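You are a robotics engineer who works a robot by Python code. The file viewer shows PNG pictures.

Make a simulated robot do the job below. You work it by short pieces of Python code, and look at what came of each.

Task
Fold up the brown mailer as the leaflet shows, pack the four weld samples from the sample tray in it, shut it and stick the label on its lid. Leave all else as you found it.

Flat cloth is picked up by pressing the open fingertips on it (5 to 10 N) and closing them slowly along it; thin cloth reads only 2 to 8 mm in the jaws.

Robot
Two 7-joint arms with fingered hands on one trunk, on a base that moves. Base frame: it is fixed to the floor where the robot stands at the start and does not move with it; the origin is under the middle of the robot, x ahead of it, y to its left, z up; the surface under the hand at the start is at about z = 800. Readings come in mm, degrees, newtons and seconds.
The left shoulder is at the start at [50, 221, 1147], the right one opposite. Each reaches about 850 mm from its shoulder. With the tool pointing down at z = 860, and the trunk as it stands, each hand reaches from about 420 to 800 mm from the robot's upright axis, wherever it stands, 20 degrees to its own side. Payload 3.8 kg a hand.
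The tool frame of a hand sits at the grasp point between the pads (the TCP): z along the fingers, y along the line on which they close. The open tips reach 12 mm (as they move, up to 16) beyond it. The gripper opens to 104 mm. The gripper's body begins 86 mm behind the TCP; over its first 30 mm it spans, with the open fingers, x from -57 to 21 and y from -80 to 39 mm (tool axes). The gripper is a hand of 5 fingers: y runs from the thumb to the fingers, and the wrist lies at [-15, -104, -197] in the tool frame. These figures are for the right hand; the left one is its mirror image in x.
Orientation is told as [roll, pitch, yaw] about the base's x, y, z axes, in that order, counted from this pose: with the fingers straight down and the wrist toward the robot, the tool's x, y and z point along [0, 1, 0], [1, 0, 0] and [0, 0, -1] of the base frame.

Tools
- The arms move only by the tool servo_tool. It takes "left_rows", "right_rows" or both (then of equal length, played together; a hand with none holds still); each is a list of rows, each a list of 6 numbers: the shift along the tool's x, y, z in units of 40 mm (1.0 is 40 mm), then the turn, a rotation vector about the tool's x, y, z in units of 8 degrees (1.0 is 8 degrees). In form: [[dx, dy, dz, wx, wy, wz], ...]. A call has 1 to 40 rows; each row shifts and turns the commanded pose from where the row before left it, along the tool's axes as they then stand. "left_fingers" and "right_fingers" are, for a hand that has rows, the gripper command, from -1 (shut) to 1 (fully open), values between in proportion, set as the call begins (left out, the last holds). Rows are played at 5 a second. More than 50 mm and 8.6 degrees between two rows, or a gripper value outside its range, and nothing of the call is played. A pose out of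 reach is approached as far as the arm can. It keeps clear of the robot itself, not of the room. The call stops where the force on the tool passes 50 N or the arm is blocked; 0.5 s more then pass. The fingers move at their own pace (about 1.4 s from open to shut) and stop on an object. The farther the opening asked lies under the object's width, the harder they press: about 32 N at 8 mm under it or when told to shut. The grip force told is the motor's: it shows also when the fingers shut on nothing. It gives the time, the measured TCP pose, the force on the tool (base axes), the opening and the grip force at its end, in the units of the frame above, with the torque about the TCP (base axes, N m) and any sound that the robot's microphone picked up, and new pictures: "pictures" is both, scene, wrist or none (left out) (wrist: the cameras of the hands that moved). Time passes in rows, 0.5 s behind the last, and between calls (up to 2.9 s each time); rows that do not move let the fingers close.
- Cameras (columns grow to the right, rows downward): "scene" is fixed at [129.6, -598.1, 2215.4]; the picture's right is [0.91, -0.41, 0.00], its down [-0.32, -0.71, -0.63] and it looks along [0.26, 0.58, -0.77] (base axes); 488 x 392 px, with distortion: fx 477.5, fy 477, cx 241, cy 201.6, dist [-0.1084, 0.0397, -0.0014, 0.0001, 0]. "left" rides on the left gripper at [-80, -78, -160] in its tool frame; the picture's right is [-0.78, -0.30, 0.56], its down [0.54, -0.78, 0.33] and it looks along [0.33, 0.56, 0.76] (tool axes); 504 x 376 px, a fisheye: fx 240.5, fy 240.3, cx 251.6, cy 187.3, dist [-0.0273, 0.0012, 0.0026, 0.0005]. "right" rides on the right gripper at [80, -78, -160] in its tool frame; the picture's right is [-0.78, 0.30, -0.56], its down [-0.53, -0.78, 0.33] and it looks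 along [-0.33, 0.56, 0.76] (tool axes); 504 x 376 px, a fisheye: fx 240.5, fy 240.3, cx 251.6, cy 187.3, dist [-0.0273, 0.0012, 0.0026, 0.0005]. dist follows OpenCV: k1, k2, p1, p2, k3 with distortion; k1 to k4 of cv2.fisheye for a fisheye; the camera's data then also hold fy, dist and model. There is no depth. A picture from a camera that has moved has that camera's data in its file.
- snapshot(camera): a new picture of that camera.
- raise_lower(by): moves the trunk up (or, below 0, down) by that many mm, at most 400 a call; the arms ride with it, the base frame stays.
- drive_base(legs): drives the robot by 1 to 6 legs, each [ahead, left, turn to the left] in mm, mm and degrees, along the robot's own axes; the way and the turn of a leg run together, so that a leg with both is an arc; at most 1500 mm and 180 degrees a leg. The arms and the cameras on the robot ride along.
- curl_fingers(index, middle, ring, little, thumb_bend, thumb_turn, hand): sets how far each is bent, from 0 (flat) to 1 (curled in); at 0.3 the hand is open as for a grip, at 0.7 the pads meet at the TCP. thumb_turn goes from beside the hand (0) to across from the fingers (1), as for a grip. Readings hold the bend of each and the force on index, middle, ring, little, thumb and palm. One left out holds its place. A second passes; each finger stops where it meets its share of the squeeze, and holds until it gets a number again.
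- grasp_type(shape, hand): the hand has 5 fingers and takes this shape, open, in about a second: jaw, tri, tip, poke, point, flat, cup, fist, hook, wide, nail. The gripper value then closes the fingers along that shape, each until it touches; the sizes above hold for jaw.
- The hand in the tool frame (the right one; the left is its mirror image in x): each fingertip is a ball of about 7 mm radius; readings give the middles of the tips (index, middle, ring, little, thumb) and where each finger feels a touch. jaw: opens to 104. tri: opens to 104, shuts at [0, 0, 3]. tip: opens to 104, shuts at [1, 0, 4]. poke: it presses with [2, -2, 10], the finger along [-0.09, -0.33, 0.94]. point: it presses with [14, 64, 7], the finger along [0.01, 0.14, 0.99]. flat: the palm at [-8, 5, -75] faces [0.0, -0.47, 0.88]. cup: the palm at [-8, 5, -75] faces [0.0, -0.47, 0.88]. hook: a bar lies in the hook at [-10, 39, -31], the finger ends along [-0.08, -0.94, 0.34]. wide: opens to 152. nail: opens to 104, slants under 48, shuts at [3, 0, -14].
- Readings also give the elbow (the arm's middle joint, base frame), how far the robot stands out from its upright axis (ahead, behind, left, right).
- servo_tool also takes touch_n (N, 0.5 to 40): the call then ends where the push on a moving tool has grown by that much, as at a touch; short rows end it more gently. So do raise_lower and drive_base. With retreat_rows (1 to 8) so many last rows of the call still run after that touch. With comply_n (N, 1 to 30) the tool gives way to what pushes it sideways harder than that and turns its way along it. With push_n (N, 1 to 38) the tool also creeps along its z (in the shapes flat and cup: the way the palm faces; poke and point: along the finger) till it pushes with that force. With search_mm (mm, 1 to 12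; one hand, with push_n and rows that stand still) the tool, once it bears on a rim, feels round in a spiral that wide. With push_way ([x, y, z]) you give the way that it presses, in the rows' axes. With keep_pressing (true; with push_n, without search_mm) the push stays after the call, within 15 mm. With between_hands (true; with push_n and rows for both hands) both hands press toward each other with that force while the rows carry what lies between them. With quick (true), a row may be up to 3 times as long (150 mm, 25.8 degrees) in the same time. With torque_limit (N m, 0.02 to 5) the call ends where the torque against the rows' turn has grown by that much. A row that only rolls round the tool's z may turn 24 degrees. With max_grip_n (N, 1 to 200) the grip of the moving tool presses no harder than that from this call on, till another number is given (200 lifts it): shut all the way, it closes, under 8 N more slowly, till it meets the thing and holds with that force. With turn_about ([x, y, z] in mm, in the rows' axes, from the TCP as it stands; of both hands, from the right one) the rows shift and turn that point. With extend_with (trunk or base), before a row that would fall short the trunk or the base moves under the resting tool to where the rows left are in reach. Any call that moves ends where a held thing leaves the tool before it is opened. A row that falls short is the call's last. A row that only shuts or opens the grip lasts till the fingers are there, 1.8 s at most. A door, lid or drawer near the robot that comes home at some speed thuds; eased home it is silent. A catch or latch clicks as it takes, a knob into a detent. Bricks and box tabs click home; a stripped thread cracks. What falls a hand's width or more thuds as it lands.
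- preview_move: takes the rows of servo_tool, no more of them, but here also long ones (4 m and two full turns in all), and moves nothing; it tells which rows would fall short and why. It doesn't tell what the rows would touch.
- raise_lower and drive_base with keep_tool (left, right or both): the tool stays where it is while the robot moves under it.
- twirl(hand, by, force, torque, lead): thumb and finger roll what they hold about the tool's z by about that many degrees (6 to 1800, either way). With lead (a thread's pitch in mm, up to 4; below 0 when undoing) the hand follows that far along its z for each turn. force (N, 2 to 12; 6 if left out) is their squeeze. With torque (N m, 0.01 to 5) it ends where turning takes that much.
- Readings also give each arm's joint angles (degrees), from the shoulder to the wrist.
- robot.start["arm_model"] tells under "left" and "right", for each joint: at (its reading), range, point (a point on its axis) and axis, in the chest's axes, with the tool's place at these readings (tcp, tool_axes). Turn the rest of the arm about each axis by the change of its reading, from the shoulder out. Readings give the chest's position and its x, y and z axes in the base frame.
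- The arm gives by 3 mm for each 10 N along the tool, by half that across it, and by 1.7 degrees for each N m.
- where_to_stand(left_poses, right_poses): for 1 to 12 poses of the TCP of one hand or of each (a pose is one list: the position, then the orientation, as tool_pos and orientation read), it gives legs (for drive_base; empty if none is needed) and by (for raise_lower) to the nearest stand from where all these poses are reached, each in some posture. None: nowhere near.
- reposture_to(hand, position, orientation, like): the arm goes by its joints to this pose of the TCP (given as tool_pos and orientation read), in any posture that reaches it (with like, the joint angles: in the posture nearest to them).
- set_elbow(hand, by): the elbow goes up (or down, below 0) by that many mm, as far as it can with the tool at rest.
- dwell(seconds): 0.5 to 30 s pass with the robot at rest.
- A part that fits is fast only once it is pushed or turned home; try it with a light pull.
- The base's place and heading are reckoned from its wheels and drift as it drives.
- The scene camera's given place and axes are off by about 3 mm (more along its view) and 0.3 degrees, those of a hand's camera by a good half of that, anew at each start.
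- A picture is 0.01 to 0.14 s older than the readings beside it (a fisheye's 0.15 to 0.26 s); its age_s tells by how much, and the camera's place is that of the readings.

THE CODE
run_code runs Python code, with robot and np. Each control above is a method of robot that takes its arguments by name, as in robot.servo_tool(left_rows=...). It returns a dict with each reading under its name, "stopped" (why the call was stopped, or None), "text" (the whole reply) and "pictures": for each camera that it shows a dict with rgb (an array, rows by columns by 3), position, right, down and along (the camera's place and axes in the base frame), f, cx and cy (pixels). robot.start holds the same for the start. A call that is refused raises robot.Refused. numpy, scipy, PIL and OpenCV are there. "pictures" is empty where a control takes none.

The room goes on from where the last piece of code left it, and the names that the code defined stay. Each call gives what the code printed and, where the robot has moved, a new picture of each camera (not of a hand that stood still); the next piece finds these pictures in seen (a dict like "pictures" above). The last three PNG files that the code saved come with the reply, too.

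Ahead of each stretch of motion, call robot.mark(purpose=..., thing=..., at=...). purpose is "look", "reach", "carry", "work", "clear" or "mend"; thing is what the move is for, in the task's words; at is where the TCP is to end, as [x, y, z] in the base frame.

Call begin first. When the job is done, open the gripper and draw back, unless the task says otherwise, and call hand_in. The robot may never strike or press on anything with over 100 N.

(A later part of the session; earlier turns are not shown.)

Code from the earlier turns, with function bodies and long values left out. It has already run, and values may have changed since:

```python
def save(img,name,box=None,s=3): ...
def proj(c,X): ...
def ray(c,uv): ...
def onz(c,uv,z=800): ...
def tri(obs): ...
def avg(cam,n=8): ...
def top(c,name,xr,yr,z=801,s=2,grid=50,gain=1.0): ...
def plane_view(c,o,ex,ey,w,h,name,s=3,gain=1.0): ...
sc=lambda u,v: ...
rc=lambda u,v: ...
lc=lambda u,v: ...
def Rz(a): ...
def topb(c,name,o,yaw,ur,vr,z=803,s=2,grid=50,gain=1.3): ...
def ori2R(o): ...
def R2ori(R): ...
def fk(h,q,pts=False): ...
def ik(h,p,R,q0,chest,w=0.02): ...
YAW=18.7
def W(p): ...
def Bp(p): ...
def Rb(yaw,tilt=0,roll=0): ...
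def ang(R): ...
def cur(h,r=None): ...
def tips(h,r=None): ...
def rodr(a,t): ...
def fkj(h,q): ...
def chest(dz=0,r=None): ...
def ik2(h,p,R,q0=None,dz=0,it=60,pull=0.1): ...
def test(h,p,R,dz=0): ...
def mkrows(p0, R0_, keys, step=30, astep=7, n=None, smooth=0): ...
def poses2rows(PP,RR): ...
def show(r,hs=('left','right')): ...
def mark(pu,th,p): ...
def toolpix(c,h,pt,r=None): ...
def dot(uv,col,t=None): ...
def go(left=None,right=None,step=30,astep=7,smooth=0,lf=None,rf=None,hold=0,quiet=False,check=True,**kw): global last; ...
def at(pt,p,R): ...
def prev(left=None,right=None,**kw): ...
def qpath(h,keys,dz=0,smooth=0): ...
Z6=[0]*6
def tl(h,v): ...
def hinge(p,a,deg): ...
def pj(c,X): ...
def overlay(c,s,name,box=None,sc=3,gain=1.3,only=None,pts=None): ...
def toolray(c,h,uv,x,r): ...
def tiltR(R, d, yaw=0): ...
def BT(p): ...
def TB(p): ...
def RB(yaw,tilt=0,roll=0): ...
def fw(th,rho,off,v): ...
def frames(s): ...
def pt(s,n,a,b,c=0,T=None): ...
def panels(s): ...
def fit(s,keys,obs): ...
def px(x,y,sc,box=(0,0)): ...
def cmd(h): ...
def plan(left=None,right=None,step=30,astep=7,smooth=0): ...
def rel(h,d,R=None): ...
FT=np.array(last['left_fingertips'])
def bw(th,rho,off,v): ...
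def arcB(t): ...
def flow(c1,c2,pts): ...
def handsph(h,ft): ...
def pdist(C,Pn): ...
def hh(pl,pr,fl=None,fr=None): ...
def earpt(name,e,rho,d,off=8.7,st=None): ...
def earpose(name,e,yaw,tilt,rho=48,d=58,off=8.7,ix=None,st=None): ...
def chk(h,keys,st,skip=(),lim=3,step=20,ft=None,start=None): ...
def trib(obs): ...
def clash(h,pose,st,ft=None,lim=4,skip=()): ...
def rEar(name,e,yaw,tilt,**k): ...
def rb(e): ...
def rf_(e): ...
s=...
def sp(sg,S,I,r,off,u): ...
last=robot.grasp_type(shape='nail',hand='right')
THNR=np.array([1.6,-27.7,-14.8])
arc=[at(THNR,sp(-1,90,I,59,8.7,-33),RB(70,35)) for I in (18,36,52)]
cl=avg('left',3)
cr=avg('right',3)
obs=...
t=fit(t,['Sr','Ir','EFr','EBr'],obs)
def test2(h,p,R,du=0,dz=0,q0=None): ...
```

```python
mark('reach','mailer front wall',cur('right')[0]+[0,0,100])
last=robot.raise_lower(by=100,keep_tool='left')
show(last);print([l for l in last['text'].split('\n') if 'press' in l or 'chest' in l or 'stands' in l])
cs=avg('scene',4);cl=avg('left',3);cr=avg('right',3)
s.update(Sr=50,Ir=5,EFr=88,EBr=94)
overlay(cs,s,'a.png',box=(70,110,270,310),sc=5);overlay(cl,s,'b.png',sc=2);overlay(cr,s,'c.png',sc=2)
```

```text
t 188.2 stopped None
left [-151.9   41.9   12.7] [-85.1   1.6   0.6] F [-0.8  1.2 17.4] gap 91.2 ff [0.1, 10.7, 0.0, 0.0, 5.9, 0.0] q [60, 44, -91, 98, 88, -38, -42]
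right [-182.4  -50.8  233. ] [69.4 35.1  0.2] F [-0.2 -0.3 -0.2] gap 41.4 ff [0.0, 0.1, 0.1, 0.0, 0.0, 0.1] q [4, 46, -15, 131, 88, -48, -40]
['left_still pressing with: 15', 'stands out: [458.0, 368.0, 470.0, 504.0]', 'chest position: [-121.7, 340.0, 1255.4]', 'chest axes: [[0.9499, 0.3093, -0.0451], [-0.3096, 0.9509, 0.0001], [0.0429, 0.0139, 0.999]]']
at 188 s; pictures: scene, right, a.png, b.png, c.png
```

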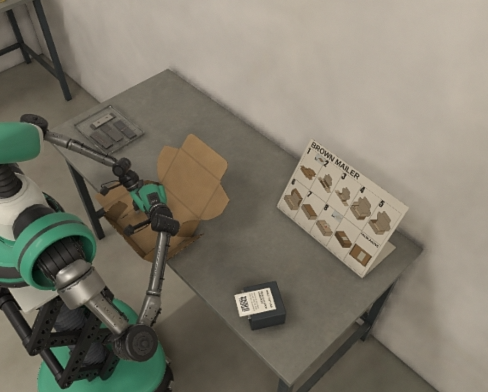

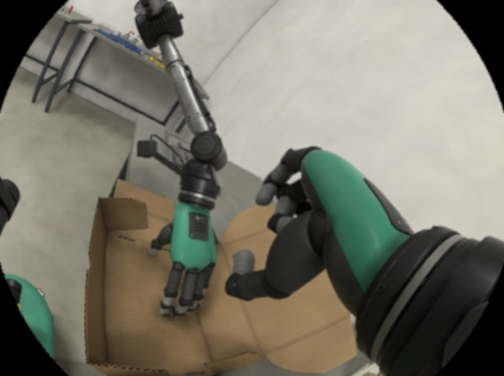

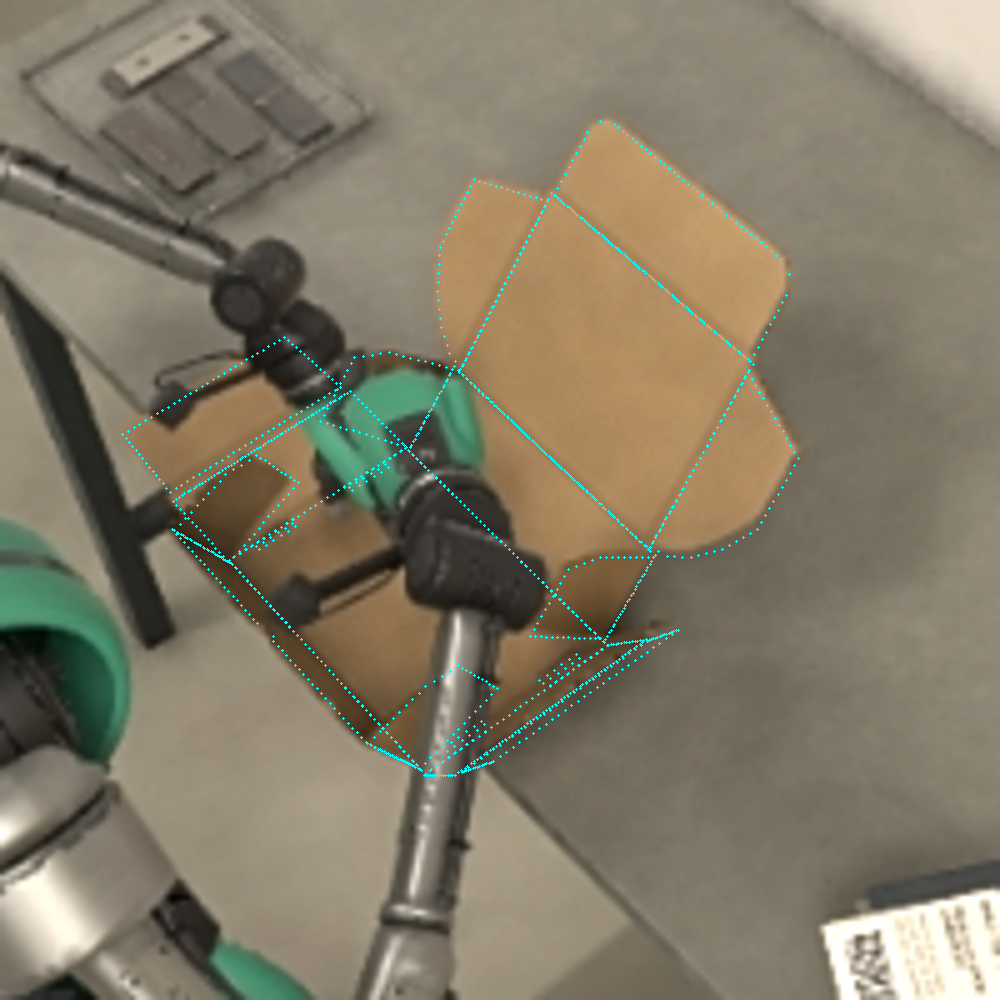

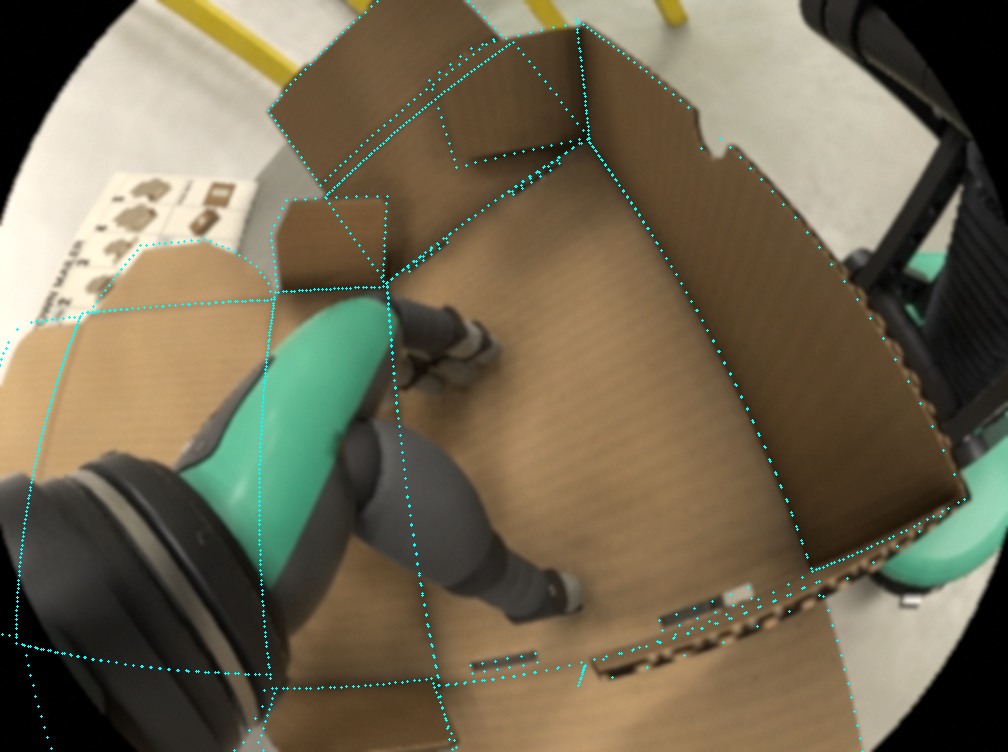

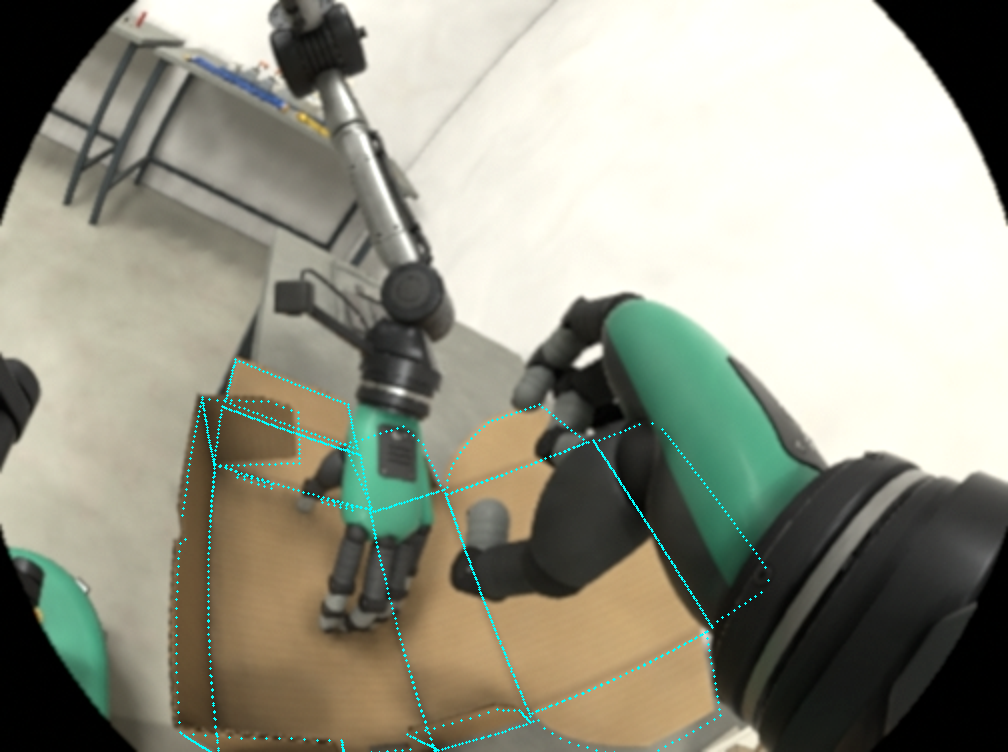

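```python
s.update(Sr=50,Ir=7,F=61)
JFT=[[6,59,3],[-11,59,4],[-28,60,0],[-43,57,-19],[0,-60,2]]
kR=[(BT((-70,-55,150)),RB(20,10)),(BT((-84,-50,100)),RB(0,0)),(BT((-81,-48,42)),RB(0,0),18)]
chk('right',kR,s,ft=JFT);qpath('right',kR);prev(right=kR,smooth=1)
```

```text
nearest to other hand ('i1', 'i2', 18)
[-182.  -51.  233.] [69.4 35.1  0.2] e0 [  4.  44. -14. 130.  87. -49. -40.] d315
[-188.  -51.  223.] [62.7 32.2  1.6] e0 [  0.  44. -14. 135.  76. -47. -29.] d295
[-194.  -52.  213.] [56.3 29.2  2.5] e0 [ -3.  44. -15. 138.  63. -47. -18.] d277
[-200.  -52.  203.] [50.1 26.1  3. ] e0 [ -5.  42. -16. 142.  50. -50.  -7.] d262
[-206.  -53.  193.] [44.1 23.   3.1] e19 [ -7.  39. -18. 142.  38. -55.   1.] d260
[-212.  -53.  183.] [38.2 19.9  2.9] e36 [ -9.  35. -21. 142.  26. -60.   7.] d260
[-218.  -54.  173.] [32.5 16.8  2.4] e45 [-10.  31. -25. 142.  16. -65.  13.] d260
[-224.  -54.  163.] [26.7 13.8  1.5] e46 [-11.  28. -29. 142.   5. -71.  17.] d260
[-230.  -54.  153.] [21.  10.9  0.4] e39 [-11.  24. -33. 142.  -4. -76.  21.] d260
[-235.  -54.  140.] [15.1  7.9  0.3] e21 [-11.  20. -36. 142. -11. -81.  25.] d260
[-239.  -52.  125.] [9.1 4.9 0.4] e0 [-12.  16. -38. 142. -17. -84.  28.] d261
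[-243.  -50.  110.] [3.1 1.9 0.3] e0 [-13.  12. -39. 139. -23. -86.  31.] d275
[-245.  -49.   94.] [-0.7 -0.   0. ] e0 [-14.  10. -39. 136. -26. -87.  34.] d289
[-245.  -49.   76.] [-0.7 -0.   0. ] e0 [-15.  10. -39. 134. -26. -83.  35.] d300
[-244.  -48.   59.] [-0.7 -0.   0. ] e0 [-16.  11. -39. 131. -26. -80.  36.] d312
[-243.  -48.   42.] [-0.7 -0.   0. ] e0 [-16.  12. -38. 129. -26. -78.  38.] d324
15 rows: right hand would fall short: row 5, 6, 7, 8 (row 5: joint 4 at its end (1 is at the shoulder); short by 10.0 mm and 6.0 degrees; another posture of the arm reaches the last pose; with extend_with the robot looks for a place from which the rows are in reach)
at 191 s; pictures: scene
```

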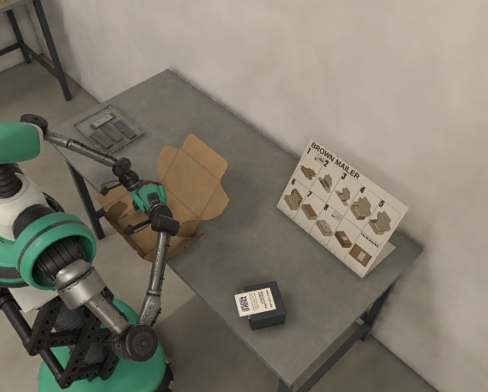

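```python
kR=[(BT((-40,-55,165)),RB(52,12)),(BT((-68,-52,112)),RB(20,0)),(BT((-83,-49,88)),RB(3,0)),(BT((-81,-48,42)),RB(0,0),18)]
chk('right',kR,s,ft=JFT);qpath('right',kR);prev(right=kR,smooth=1)
```

```text
nearest to other hand ('i1', 'i2', 18)
[-182.  -51.  233.] [69.4 35.1  0.2] e0 [  4.  44. -14. 130.  87. -49. -40.] d315
[-187.  -52.  218.] [65.  29.9  0.9] e0 [  3.  45. -16. 133.  76. -50. -30.] d302
[-191.  -53.  203.] [60.9 24.8  1.1] e0 [  3.  44. -19. 135.  65. -52. -20.] d292
[-195.  -54.  187.] [57.  19.6  0.9] e0 [  4.  43. -21. 137.  55. -57. -11.] d284
[-200.  -55.  172.] [53.1 14.4  0.4] e0 [  5.  41. -25. 138.  46. -62.  -4.] d280
[-205.  -55.  160.] [48.  10.8  0.3] e0 [  5.  39. -28. 139.  37. -67.   3.] d276
[-210.  -54.  149.] [41.8  8.5  0.7] e0 [  3.  36. -30. 140.  29. -70.   9.] d271
[-215.  -53.  139.] [35.7  6.2  0.8] e0 [  2.  34. -32. 140.  20. -74.  15.] d270
[-221.  -53.  129.] [29.5  3.8  0.7] e0 [  1.  31. -35. 140.  13. -79.  20.] d271
[-226.  -52.  119.] [23.4  1.5  0.4] e0 [  0.  27. -37. 139.   6. -83.  25.] d275
[-232.  -51.  109.] [17.2 -0.   0. ] e0 [ -2.  24. -39. 138.  -1. -86.  29.] d279
[-237.  -50.  100.] [10.6 -0.   0. ] e0 [ -5.  22. -41. 137.  -9. -87.  34.] d283
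[-243.  -49.   90.] [ 4.1 -0.   0. ] e0 [ -8.  18. -42. 136. -17. -87.  38.] d289
[-244.  -48.   76.] [ 1.5 -0.   0. ] e0 [-10.  17. -42. 134. -21. -85.  40.] d299
[-244.  -48.   59.] [ 0.4 -0.   0. ] e0 [-11.  16. -42. 131. -22. -82.  41.] d311
[-243.  -48.   42.] [-0.7 -0.   0. ] e0 [-13.  16. -41. 129. -24. -80.  42.] d324
15 rows: every row is in reach
at 193 s; pictures: scene
```

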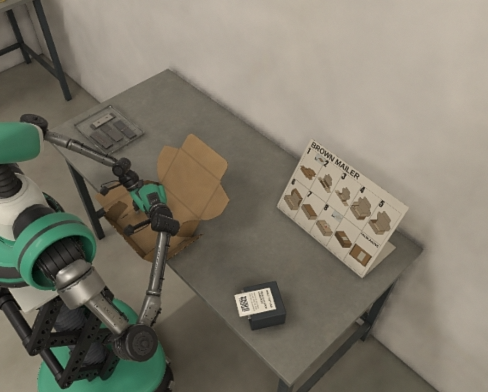

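```python
mark('reach','mailer front wall',kR[-1][0])
last=robot.grasp_type(shape='jaw',hand='right')
go(right=kR,smooth=1,rf=1)
print(np.round([TB(x) for x in tips('right')]))
cl=avg('left',3);cr=avg('right',3)
overlay(cl,s,'b.png',sc=2);overlay(cr,s,'c.png',sc=2)
```

```text
t 197.0 stopped None
right [-242.2  -46.    41.1] [-0.8 -0.2  0.2] F [ 0.2  0.3 -0.1] gap 102.8 ff [0.1, 0.0, 0.1, 0.1, 0.0, 0.0] q [-7, 21, -46, 129, -20, -83, 50]
[[ -23.  -40.   38.]
 [ -22.  -57.   37.]
 [ -21.  -74.   41.]
 [ -24.  -90.   59.]
 [-140.  -46.   39.]]
at 197 s; pictures: scene, right, b.png, c.png
```

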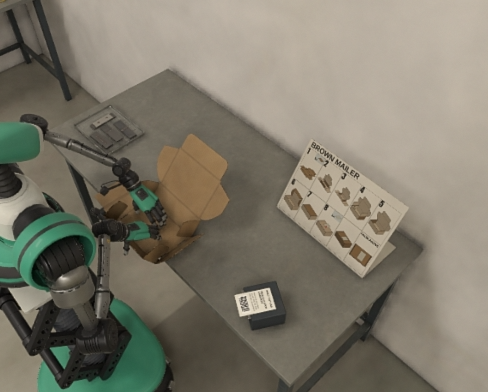

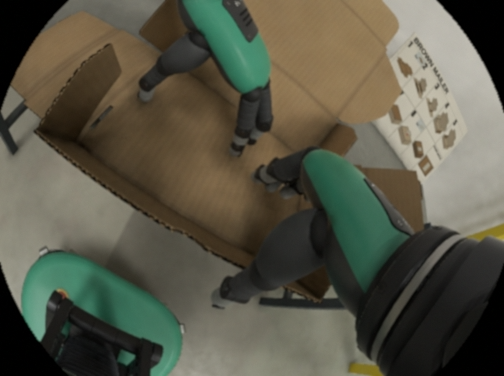

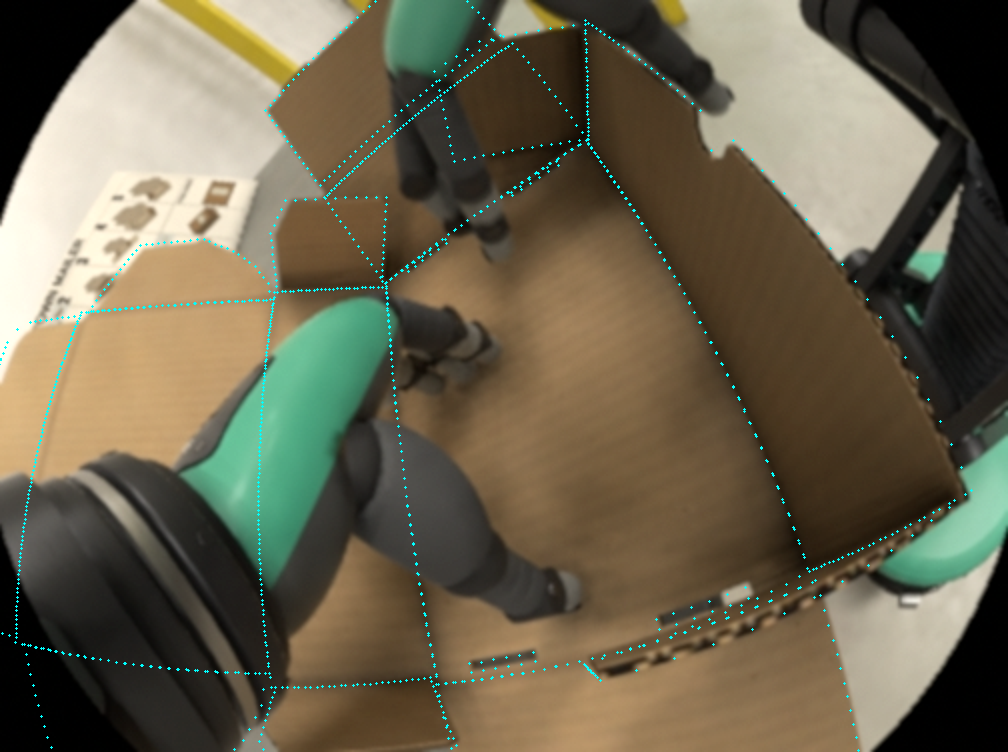

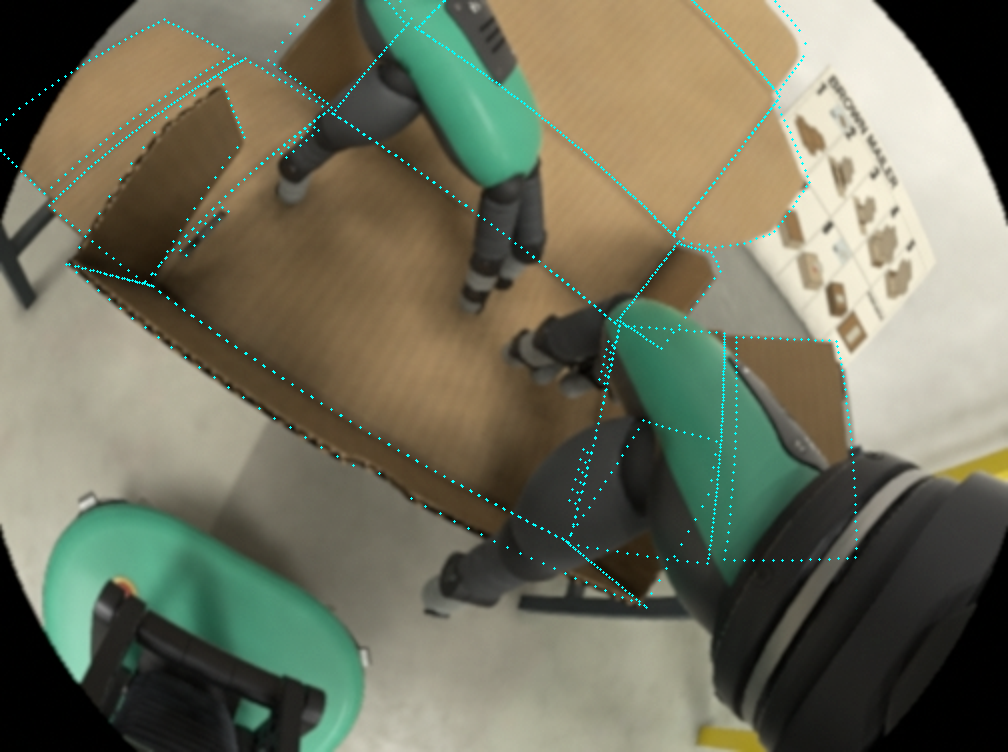

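```python
mark('work','mailer front wall',cur('right')[0])
last=robot.servo_tool(right_rows=[Z6]*6,right_fingers=-1,max_grip_n=25);show(last)
print(np.round([TB(x) for x in tips('right')]))
s.update(F=89)
cs=avg('scene',4);cl=avg('left',3);cr=avg('right',3)
overlay(cs,s,'a.png',box=(70,110,270,310),sc=5);overlay(cl,s,'b.png',sc=2);overlay(cr,s,'c.png',sc=2)
```

```text
t 203.7 stopped None
left [-152.    42.4   12.9] [-84.9   1.6   0.5] F [-2.   2.  14.5] gap 91.5 ff [0.1, 9.6, 0.0, 0.1, 4.6, 0.0] q [60, 44, -91, 98, 88, -38, -42]
right [-242.4  -46.    41.4] [-0.9 -0.1  0.3] F [-0.1 -0.4 -0.5] gap 17.9 ff [0.1, 0.0, 0.0, 0.0, 0.2, 0.0] q [-7, 21, -46, 129, -20, -83, 50]
  ! left_mean force: [-1.44, 0.09, 14.24]
  ! right_mean force: [-0.22, -0.1, -0.01]
[[ -61.  -41.   37.]
 [ -77.  -58.   38.]
 [ -76.  -74.   41.]
 [ -74.  -89.   53.]
 [-106.  -46.   38.]]
at 204 s; pictures: scene, right, a.png, b.png, c.png
```

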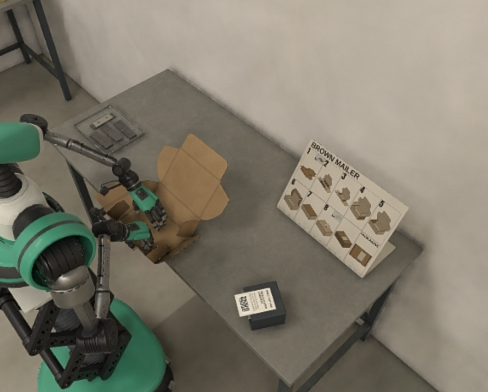

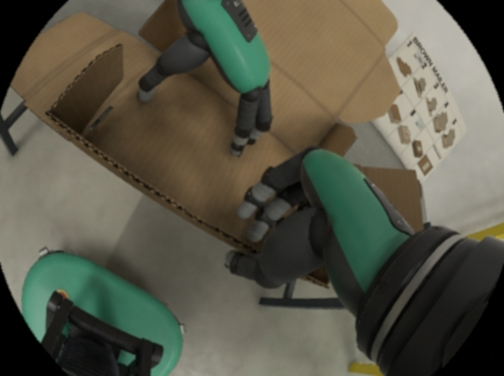

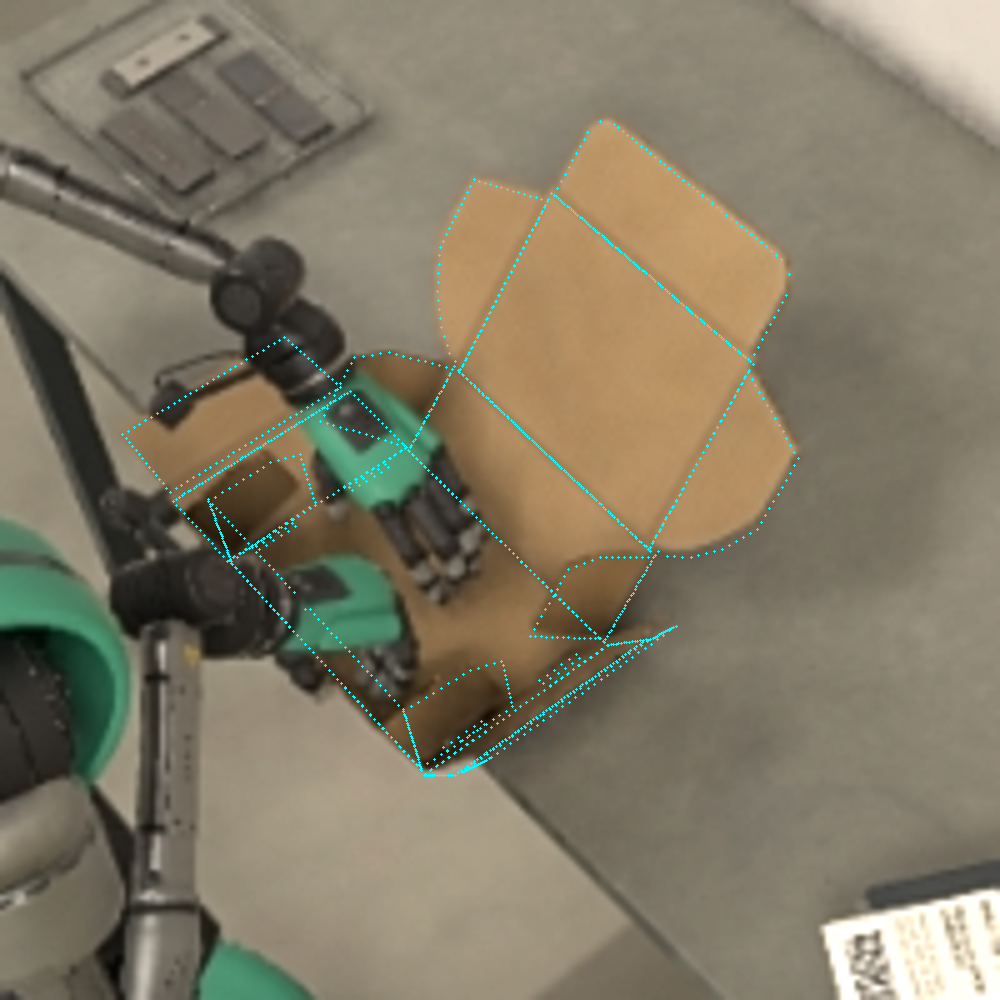

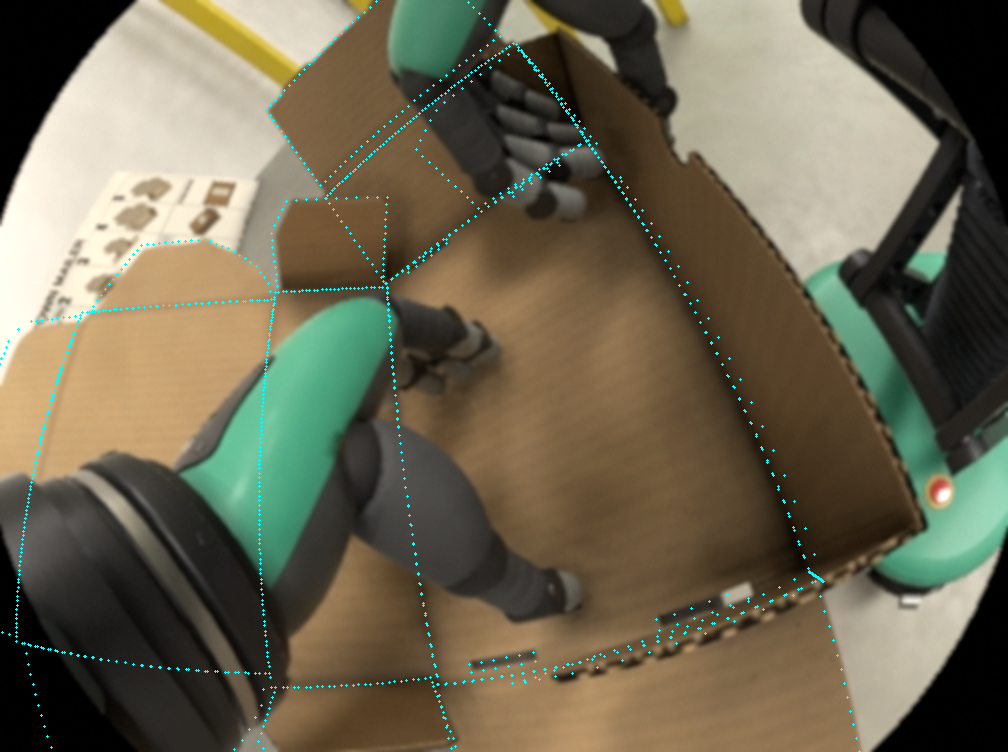

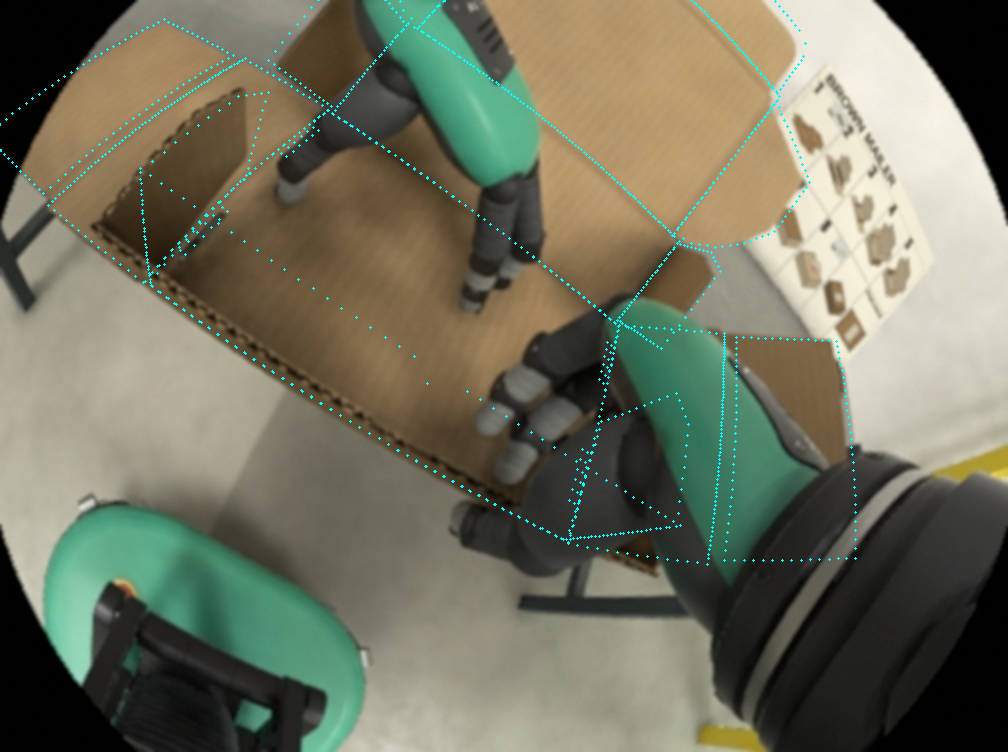

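```python
print(last['text'])
r=robot.snapshot(camera='right');print(r['text'])
```

```text
t: 203.7
left_tool_pos: [256.1, 513.3, 812.9]
left_orientation: [0.5, -1.6, -66.2]
left_ft_force: [-2.5, 1.3, 14.5]
left_mean force: [-1.44, 0.09, 14.24]
left_still pressing with: 15
left_wrist_torque: [-0.22, -0.16, 0.02]
left_finger_gap: 91.5
left_gripper_force: 0.0
left_shape: jaw
left_bend: [0.31, 0.3, 0.3, 0.31, 0.38, 0.97]
left_finger forces: [0.1, 9.6, 0.0, 0.1, 4.6, 0.0]
left_fingertips: [[-6.0, 59.5, 2.4], [10.8, 59.5, 3.3], [27.8, 59.8, 1.5], [43.1, 56.2, -18.3], [-1.2, -56.6, 1.3]]
left_touch: [-, [7.6, 62.1, 11.8], -, -, [-4.2, -63.4, 8.4]]
left_joint angles: [59.8, 44.4, -90.6, 97.9, 88.0, -37.7, -41.8]
left_elbow: [-24.0, 797.6, 1128.9]
right_tool_pos: [198.8, 400.6, 841.4]
right_orientation: [0.3, 0.1, 17.8]
right_ft_force: [0.0, -0.4, -0.5]
right_mean force: [-0.22, -0.1, -0.01]
right_wrist_torque: [0.03, -0.01, 0.01]
right_finger_gap: 17.9
right_gripper_force: 0.0
right_shape: jaw
right_bend: [0.6, 0.71, 0.71, 0.71, 0.56, 1.0]
right_finger forces: [0.1, 0.0, 0.0, 0.0, 0.2, 0.0]
right_fingertips: [[5.5, 20.1, 4.0], [-11.1, 4.0, 3.3], [-27.5, 4.5, 0.6], [-42.7, 7.0, -12.0], [0.1, -25.8, 3.1]]
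right_joint angles: [-6.7, 21.3, -46.2, 128.8, -20.5, -82.7, 49.6]
right_elbow: [-9.0, 50.8, 972.9]
right joints allow a turn about the tool's z of: [40.0, -270.0]
trunk travel left (down, up): [-326.0, 131.0]
robot x, y, heading: [-99.0, 347.4, 18.1]
stands out: [458.0, 368.0, 471.0, 378.0]
chest position: [-121.6, 340.2, 1255.3]
chest axes: [[0.9499, 0.3093, -0.0453], [-0.3096, 0.9509, 0.0], [0.043, 0.0141, 0.999]]
taken
at 206 s; pictures: none, as the robot has not moved
```

```python
last=robot.servo_tool(right_rows=[Z6]*3,right_fingers=-1);show(last)
print(np.round([TB(x) for x in tips('right')]),last['right_bend'],last['right_gripper_force'],last['right_touch'] if 'right_touch' in last else '')
cl=avg('left',3);overlay(cl,s,'b.png',sc=2)
```

```text
t 208.7 stopped None
left [-152.    42.5   12.8] [-85.1   1.6   0.6] F [-1.8  0.6 14.3] gap 91.5 ff [0.1, 8.9, 0.0, 0.1, 5.8, 0.0] q [60, 44, -91, 98, 88, -38, -42]
right [-242.2  -46.2   41.6] [-0.7 -0.   0.1] F [ 0.8 -0.2  0.5] gap 0.2 ff [9.6, 8.7, 2.8, 0.1, 20.3, 0.1] q [-7, 22, -46, 129, -20, -82, 49]
  ! left_mean force: [-1.89, -0.2, 14.59]
  ! right_mean force: [1.1, -0.52, 0.63]
[[-81. -41.  39.]
 [-81. -57.  37.]
 [-79. -74.  41.]
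 [-79. -90.  54.]
 [-92. -46.  39.]] [0.72, 0.72, 0.71, 0.72, 0.64, 1.0] 25.2 [[6.1, -3.4, 2.7], [-10.7, -3.5, 4.5], [-26.6, -3.8, 0.6], None, [-0.3, -7.6, 0.9]]
at 209 s; pictures: scene, right, b.png
```

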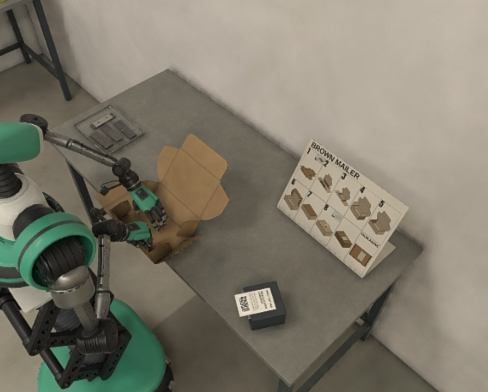

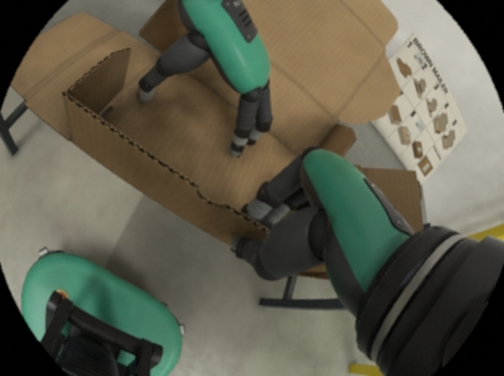

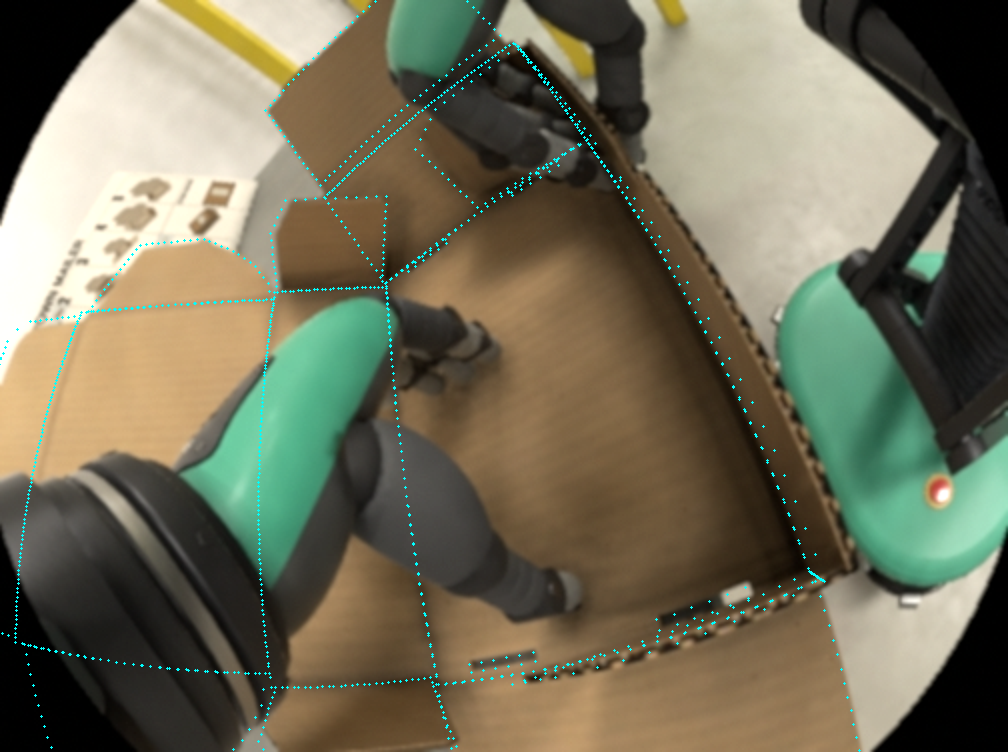

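```python
s.update(F=84)
LF=np.array([49,36.6,-62.])
def Rflat(roll,tilt=28): return Rz(s['yaw'])@rodr(np.array([0,1.,0]),np.radians(roll))@Rb(-90,tilt)
def lpose(B,rho,d,roll,v=137):
    a=np.radians(B);return at(LF,BT((81+rho*np.cos(a)-d*np.sin(a),v,1.7+rho*np.sin(a)+d*np.cos(a))),Rflat(roll))
k1=[(BT((14,48,55)),RB(-86,5)),(BT((28,80,108)),RB(-89,18))]
chk('left',k1,s,skip=('base',))
k2=[lpose(48,100,52,22),lpose(48,90,43,25)]
for k in k2: print(TB(k[0]).round(),ang(k[1]))
chk('left',k2,s,ft=FT,start=k1[-1])
q=np.array(last['left_joint angles'])
for B,roll in ((48,25),(56,20),(64,15),(72,10),(80,5),(90,0)):
    k=lpose(B,82.5,43,roll);t=dict(s);t.update(B=B);q,e,ps=ik2('left',k[0],k[1],q,it=30,pull=.02)
    print(B,TB(k[0]).round(),clash('left',k,t,ft=FT),hh(k,cur('right'),fl=FT),'e%.0f'%e,q.round())
prev(left=k1+k2)
```

```text
[ 9. 43. 13.] [-85.1   1.6   0.6] ['table/tt 3']
   [11. 45. 30.] [-85.8   3.    0.3] ['EFl/t2 2']
   [13. 47. 48.] [-86.4   4.4   0.1] ['EFl/t2 2']
   [16. 53. 64.] [-87.2   7.1  -0. ] ['EFl/t2 2']
  nearest to other hand ('i1', 'i1', 41)
[ 37. 140.  62.] [-79.4  25.8 -24.6]
[ 34. 140.  53.] [-78.   25.2 -27.8]
  nearest to other hand ('it', 'i0', 74)
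48 [ 29. 140.  47.] ['EBl/r0 -1'] ('it', 'i0', 124) e0 [ 42.  41. -57.  63. 129. -78. -79.]
56 [ 21. 140.  43.] ['EBl/r0 -0'] ('it', 'i0', 114) e0 [ 32.  40. -43.  69. 119. -78. -79.]
64 [ 13. 140.  38.] ['EBl/r0 1'] ('it', 'i0', 105) e0 [ 25.  38. -33.  74. 112. -78. -81.]
72 [  5. 140.  31.] ['EBl/r0 2'] ('it', 'i0', 98) e0 [ 18.  37. -26.  79. 107. -78. -84.]
80 [ -2. 140.  23.] ['EFl/t2 2', 'EBl/lp 3'] ('it', 'i0', 93) e0 [ 13.  35. -21.  82. 103. -78. -88.]
90 [-11. 140.  12.] ['EFl/tt 1', 'EBl/lp 3'] ('mt', 'ip', 89) e0 [  8.  33. -16.  85.  99. -77. -93.]
8 rows: every row is in reach
at 211 s; pictures: scene
```

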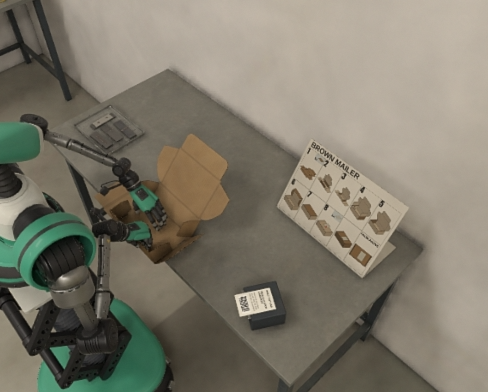

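```python
k1=[(BT((15,41,58)),RB(-86,3)),(BT((26,72,110)),RB(-89,14))]
k2=[lpose(48,103,54,22,v=146)]
mark('reach','mailer back left ear',k2[-1][0])
go(left=k1,smooth=1)
last=robot.grasp_type(shape='flat',hand='left')
go(left=[(BT((36,120,80)),Rflat(14,24))]+k2,smooth=1)
show(last,['right'])
cs=avg('scene',4);cl=avg('left',3);cr=avg('right',3)
overlay(cs,s,'a.png',box=(70,110,270,310),sc=5);overlay(cl,s,'b.png',sc=2);overlay(cr,s,'c.png',sc=2)
```

```text
t 212.2 stopped None
left [-134.3   70.5  108.6] [-89.2  13.1  -0.4] F [-0.4 -0.4  0.1] gap 94.2 ff [0.0, 0.0, 0.1, 0.1, 0.1, 0.0] q [59, 54, -77, 102, 112, -47, -63]
t 214.4 stopped None
left [-121.3  147.    63.8] [-79.4  26.3 -24.7] F [ 0.4  0.1 -0.5] gap 0.4 ff [0.0, 0.1, 0.0, 0.0, 0.0, 0.1] q [50, 46, -70, 67, 140, -73, -84]
t 214.4 stopped None
right [-240.4  -46.7   42.9] [-0.7 -0.1  0.1] F [-1.4  0.   0.5] gap 0.0 ff [9.8, 9.4, 1.3, 0.1, 20.2, 0.0] q [-7, 22, -46, 129, -20, -82, 50]
at 214 s; pictures: scene, left, a.png, b.png, c.png
```

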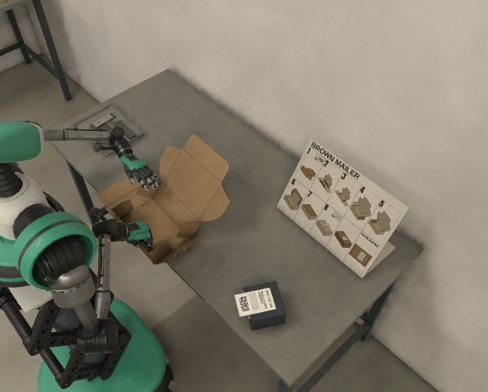

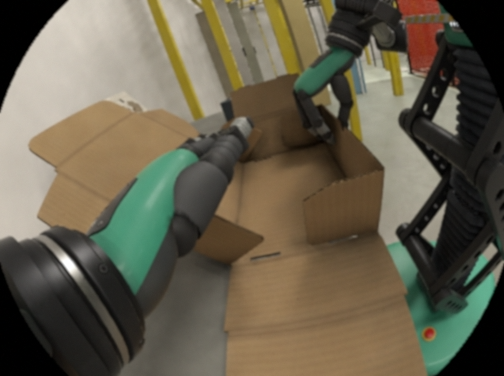

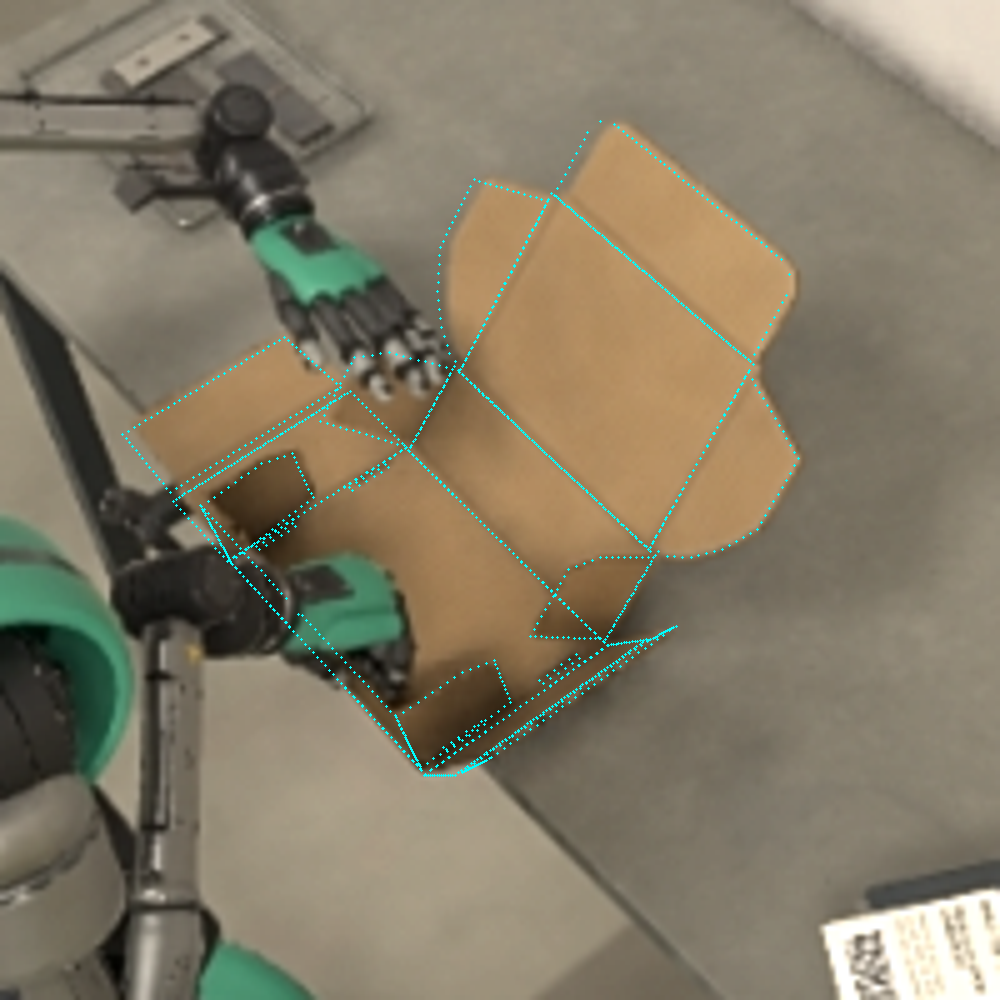

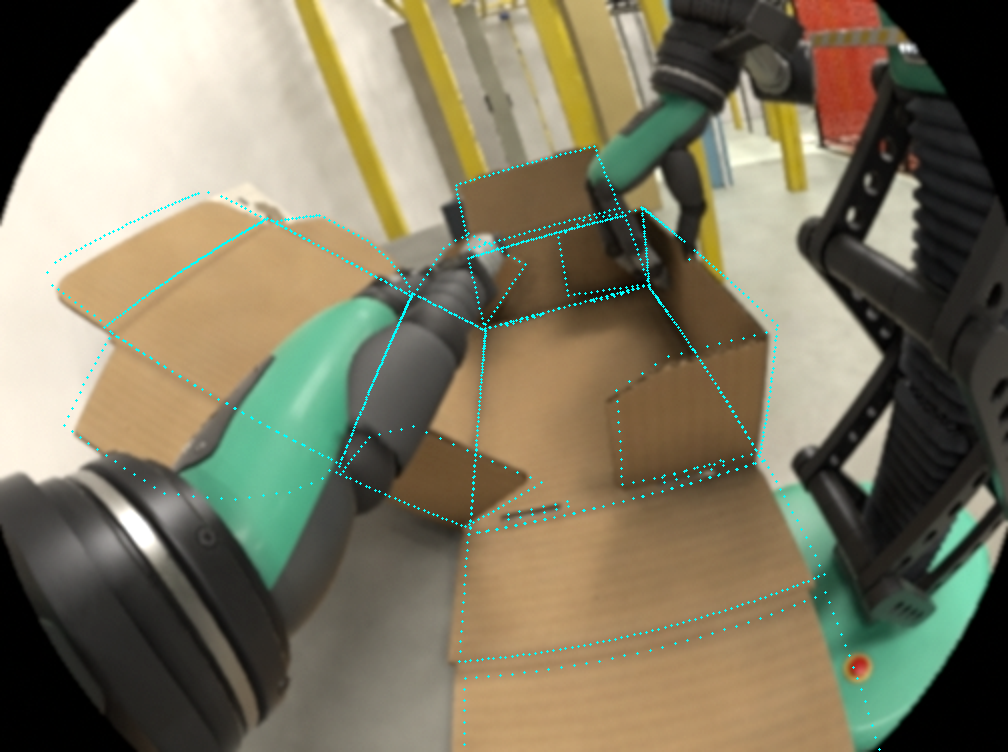

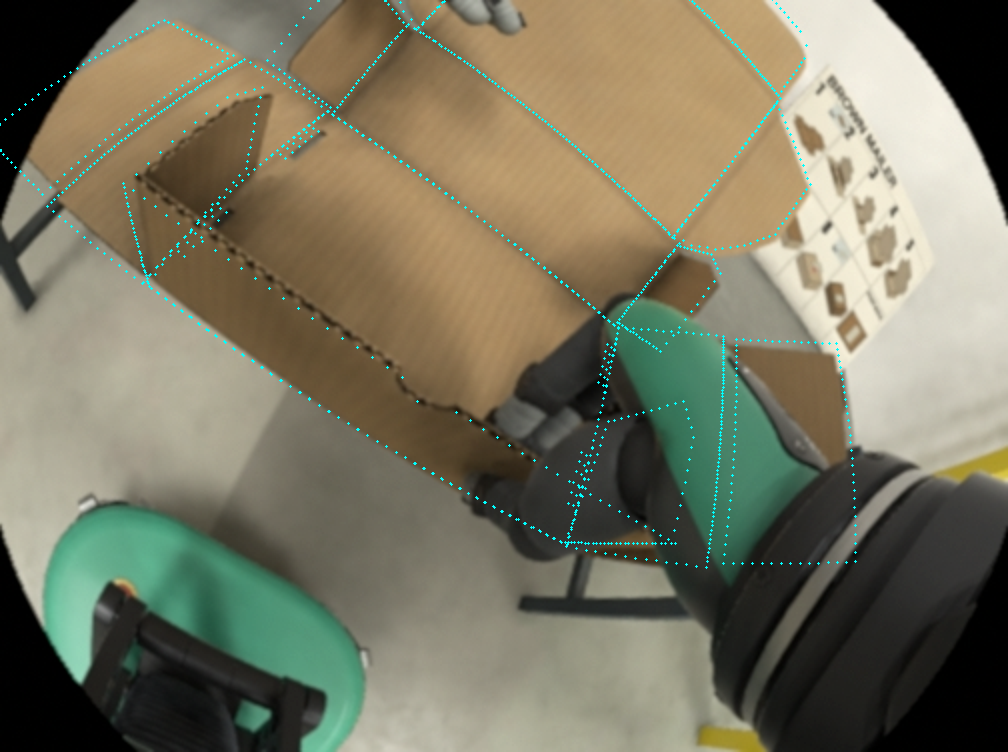

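```python
print(last['left_fingertips'],last['left_bend'])
SB=(70,110)
obs=[(cl,px(528,476,2),('EBl',84,199)),(cl,px(450,662,2),('Sl',82,202)),(cl,px(816,578,2),('Sl',-82,202)),(cl,px(768,337,2),('F',-159,121)),(cl,px(613,487,2),('EFl',-84,199)),(cl,px(113,337,2),('L',318,111)),
(cs,px(560,198,5,SB),('L',318,111)),(cs,px(756,366,5,SB),('L',318,-111)),(cr,px(140,177,2),('F',-159,121)),(cl,px(597,148,2),('Ir',-76,-286)),(cl,px(457,186,2),('Ir',76,-286))]
s=fit(s,['u','v','yaw','F','B','EBl','EFl','Sr'],obs)
overlay(cl,s,'b.png',sc=2)
```

```text
[[-11.1, 93.7, -19.7], [10.7, 105.8, -18.9], [33.4, 98.0, -23.8], [55.2, 72.4, -32.9], [-41.4, 56.2, -47.6]] [0.02, 0.0, 0.0, 0.02, 0.7, 0.0]
{'u': -159.3, 'v': -1.5, 'yaw': -1.5, 'F': 85.7, 'B': 45.5, 'EBl': 69.9, 'EFl': 89.0, 'Sr': 49.1} res [0.1, 0.0, 0.2, -1.7, -0.2, 0.2, -0.6, -4.2, 1.0, -0.2, -2.4, -0.7, 1.8, -0.1, 1.1, -0.1, -2.1, -2.6, -0.9, -0.1, 0.4, -0.1]
at 214 s; pictures: b.png
```

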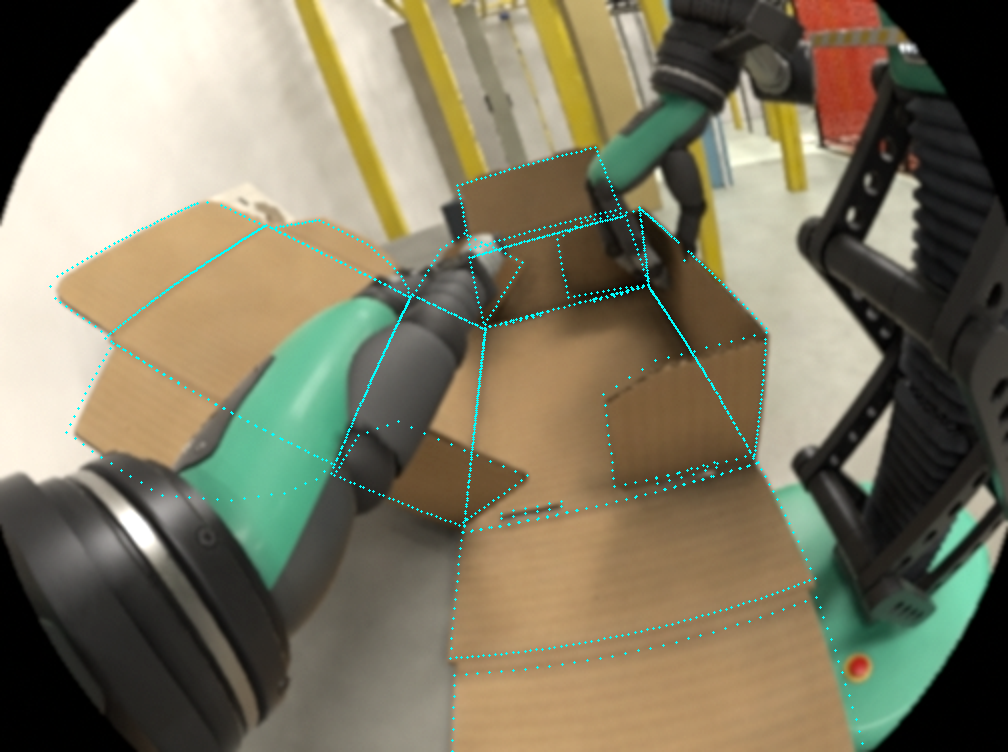

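```python
kk=[lpose(46,88,43,25,146),lpose(46,80,42,25,146)]+[lpose(B,79.5,42,roll,v) for B,roll,v in ((55,20,145),(64,15,143),(72,10,141),(80,5,139))]
mark('work','mailer back wall',kk[-1][0])
go(left=kk,step=10,astep=4,hold=3)
show(last,['right']);print(last.get('left_touch'))
t=dict(s);t.update(B=80)
cs=avg('scene',4);cl=avg('left',3);cr=avg('right',3)
overlay(cs,t,'a.png',box=(70,110,270,310),sc=5);overlay(cl,t,'b.png',sc=2);overlay(cr,t,'c.png',sc=2)
```

```text
t 217.1 stopped None
left [-157.1  140.5   21.2] [-89.1  27.6  -5.7] F [-0.2 -0.8  0.7] gap 0.4 ff [0.0, 0.0, 0.0, 0.8, 0.0, 0.1] q [39, 53, -68, 80, 138, -59, -101]
  ! left_mean force: [0.15, 0.01, 0.74]
  ! right_mean force: [-0.4, 0.56, 0.84]
t 217.1 stopped None
right [-240.5  -46.8   42.9] [-0.8 -0.1  0.2] F [-0.1  1.   1.1] gap 0.0 ff [9.8, 9.3, 0.7, 0.0, 19.8, 0.0] q [-7, 21, -46, 129, -20, -82, 50]
  ! left_mean force: [0.15, 0.01, 0.74]
  ! right_mean force: [-0.4, 0.56, 0.84]
[None, None, None, [50.8, 43.5, -53.1], None]
at 217 s; pictures: scene, left, a.png, b.png, c.png
```

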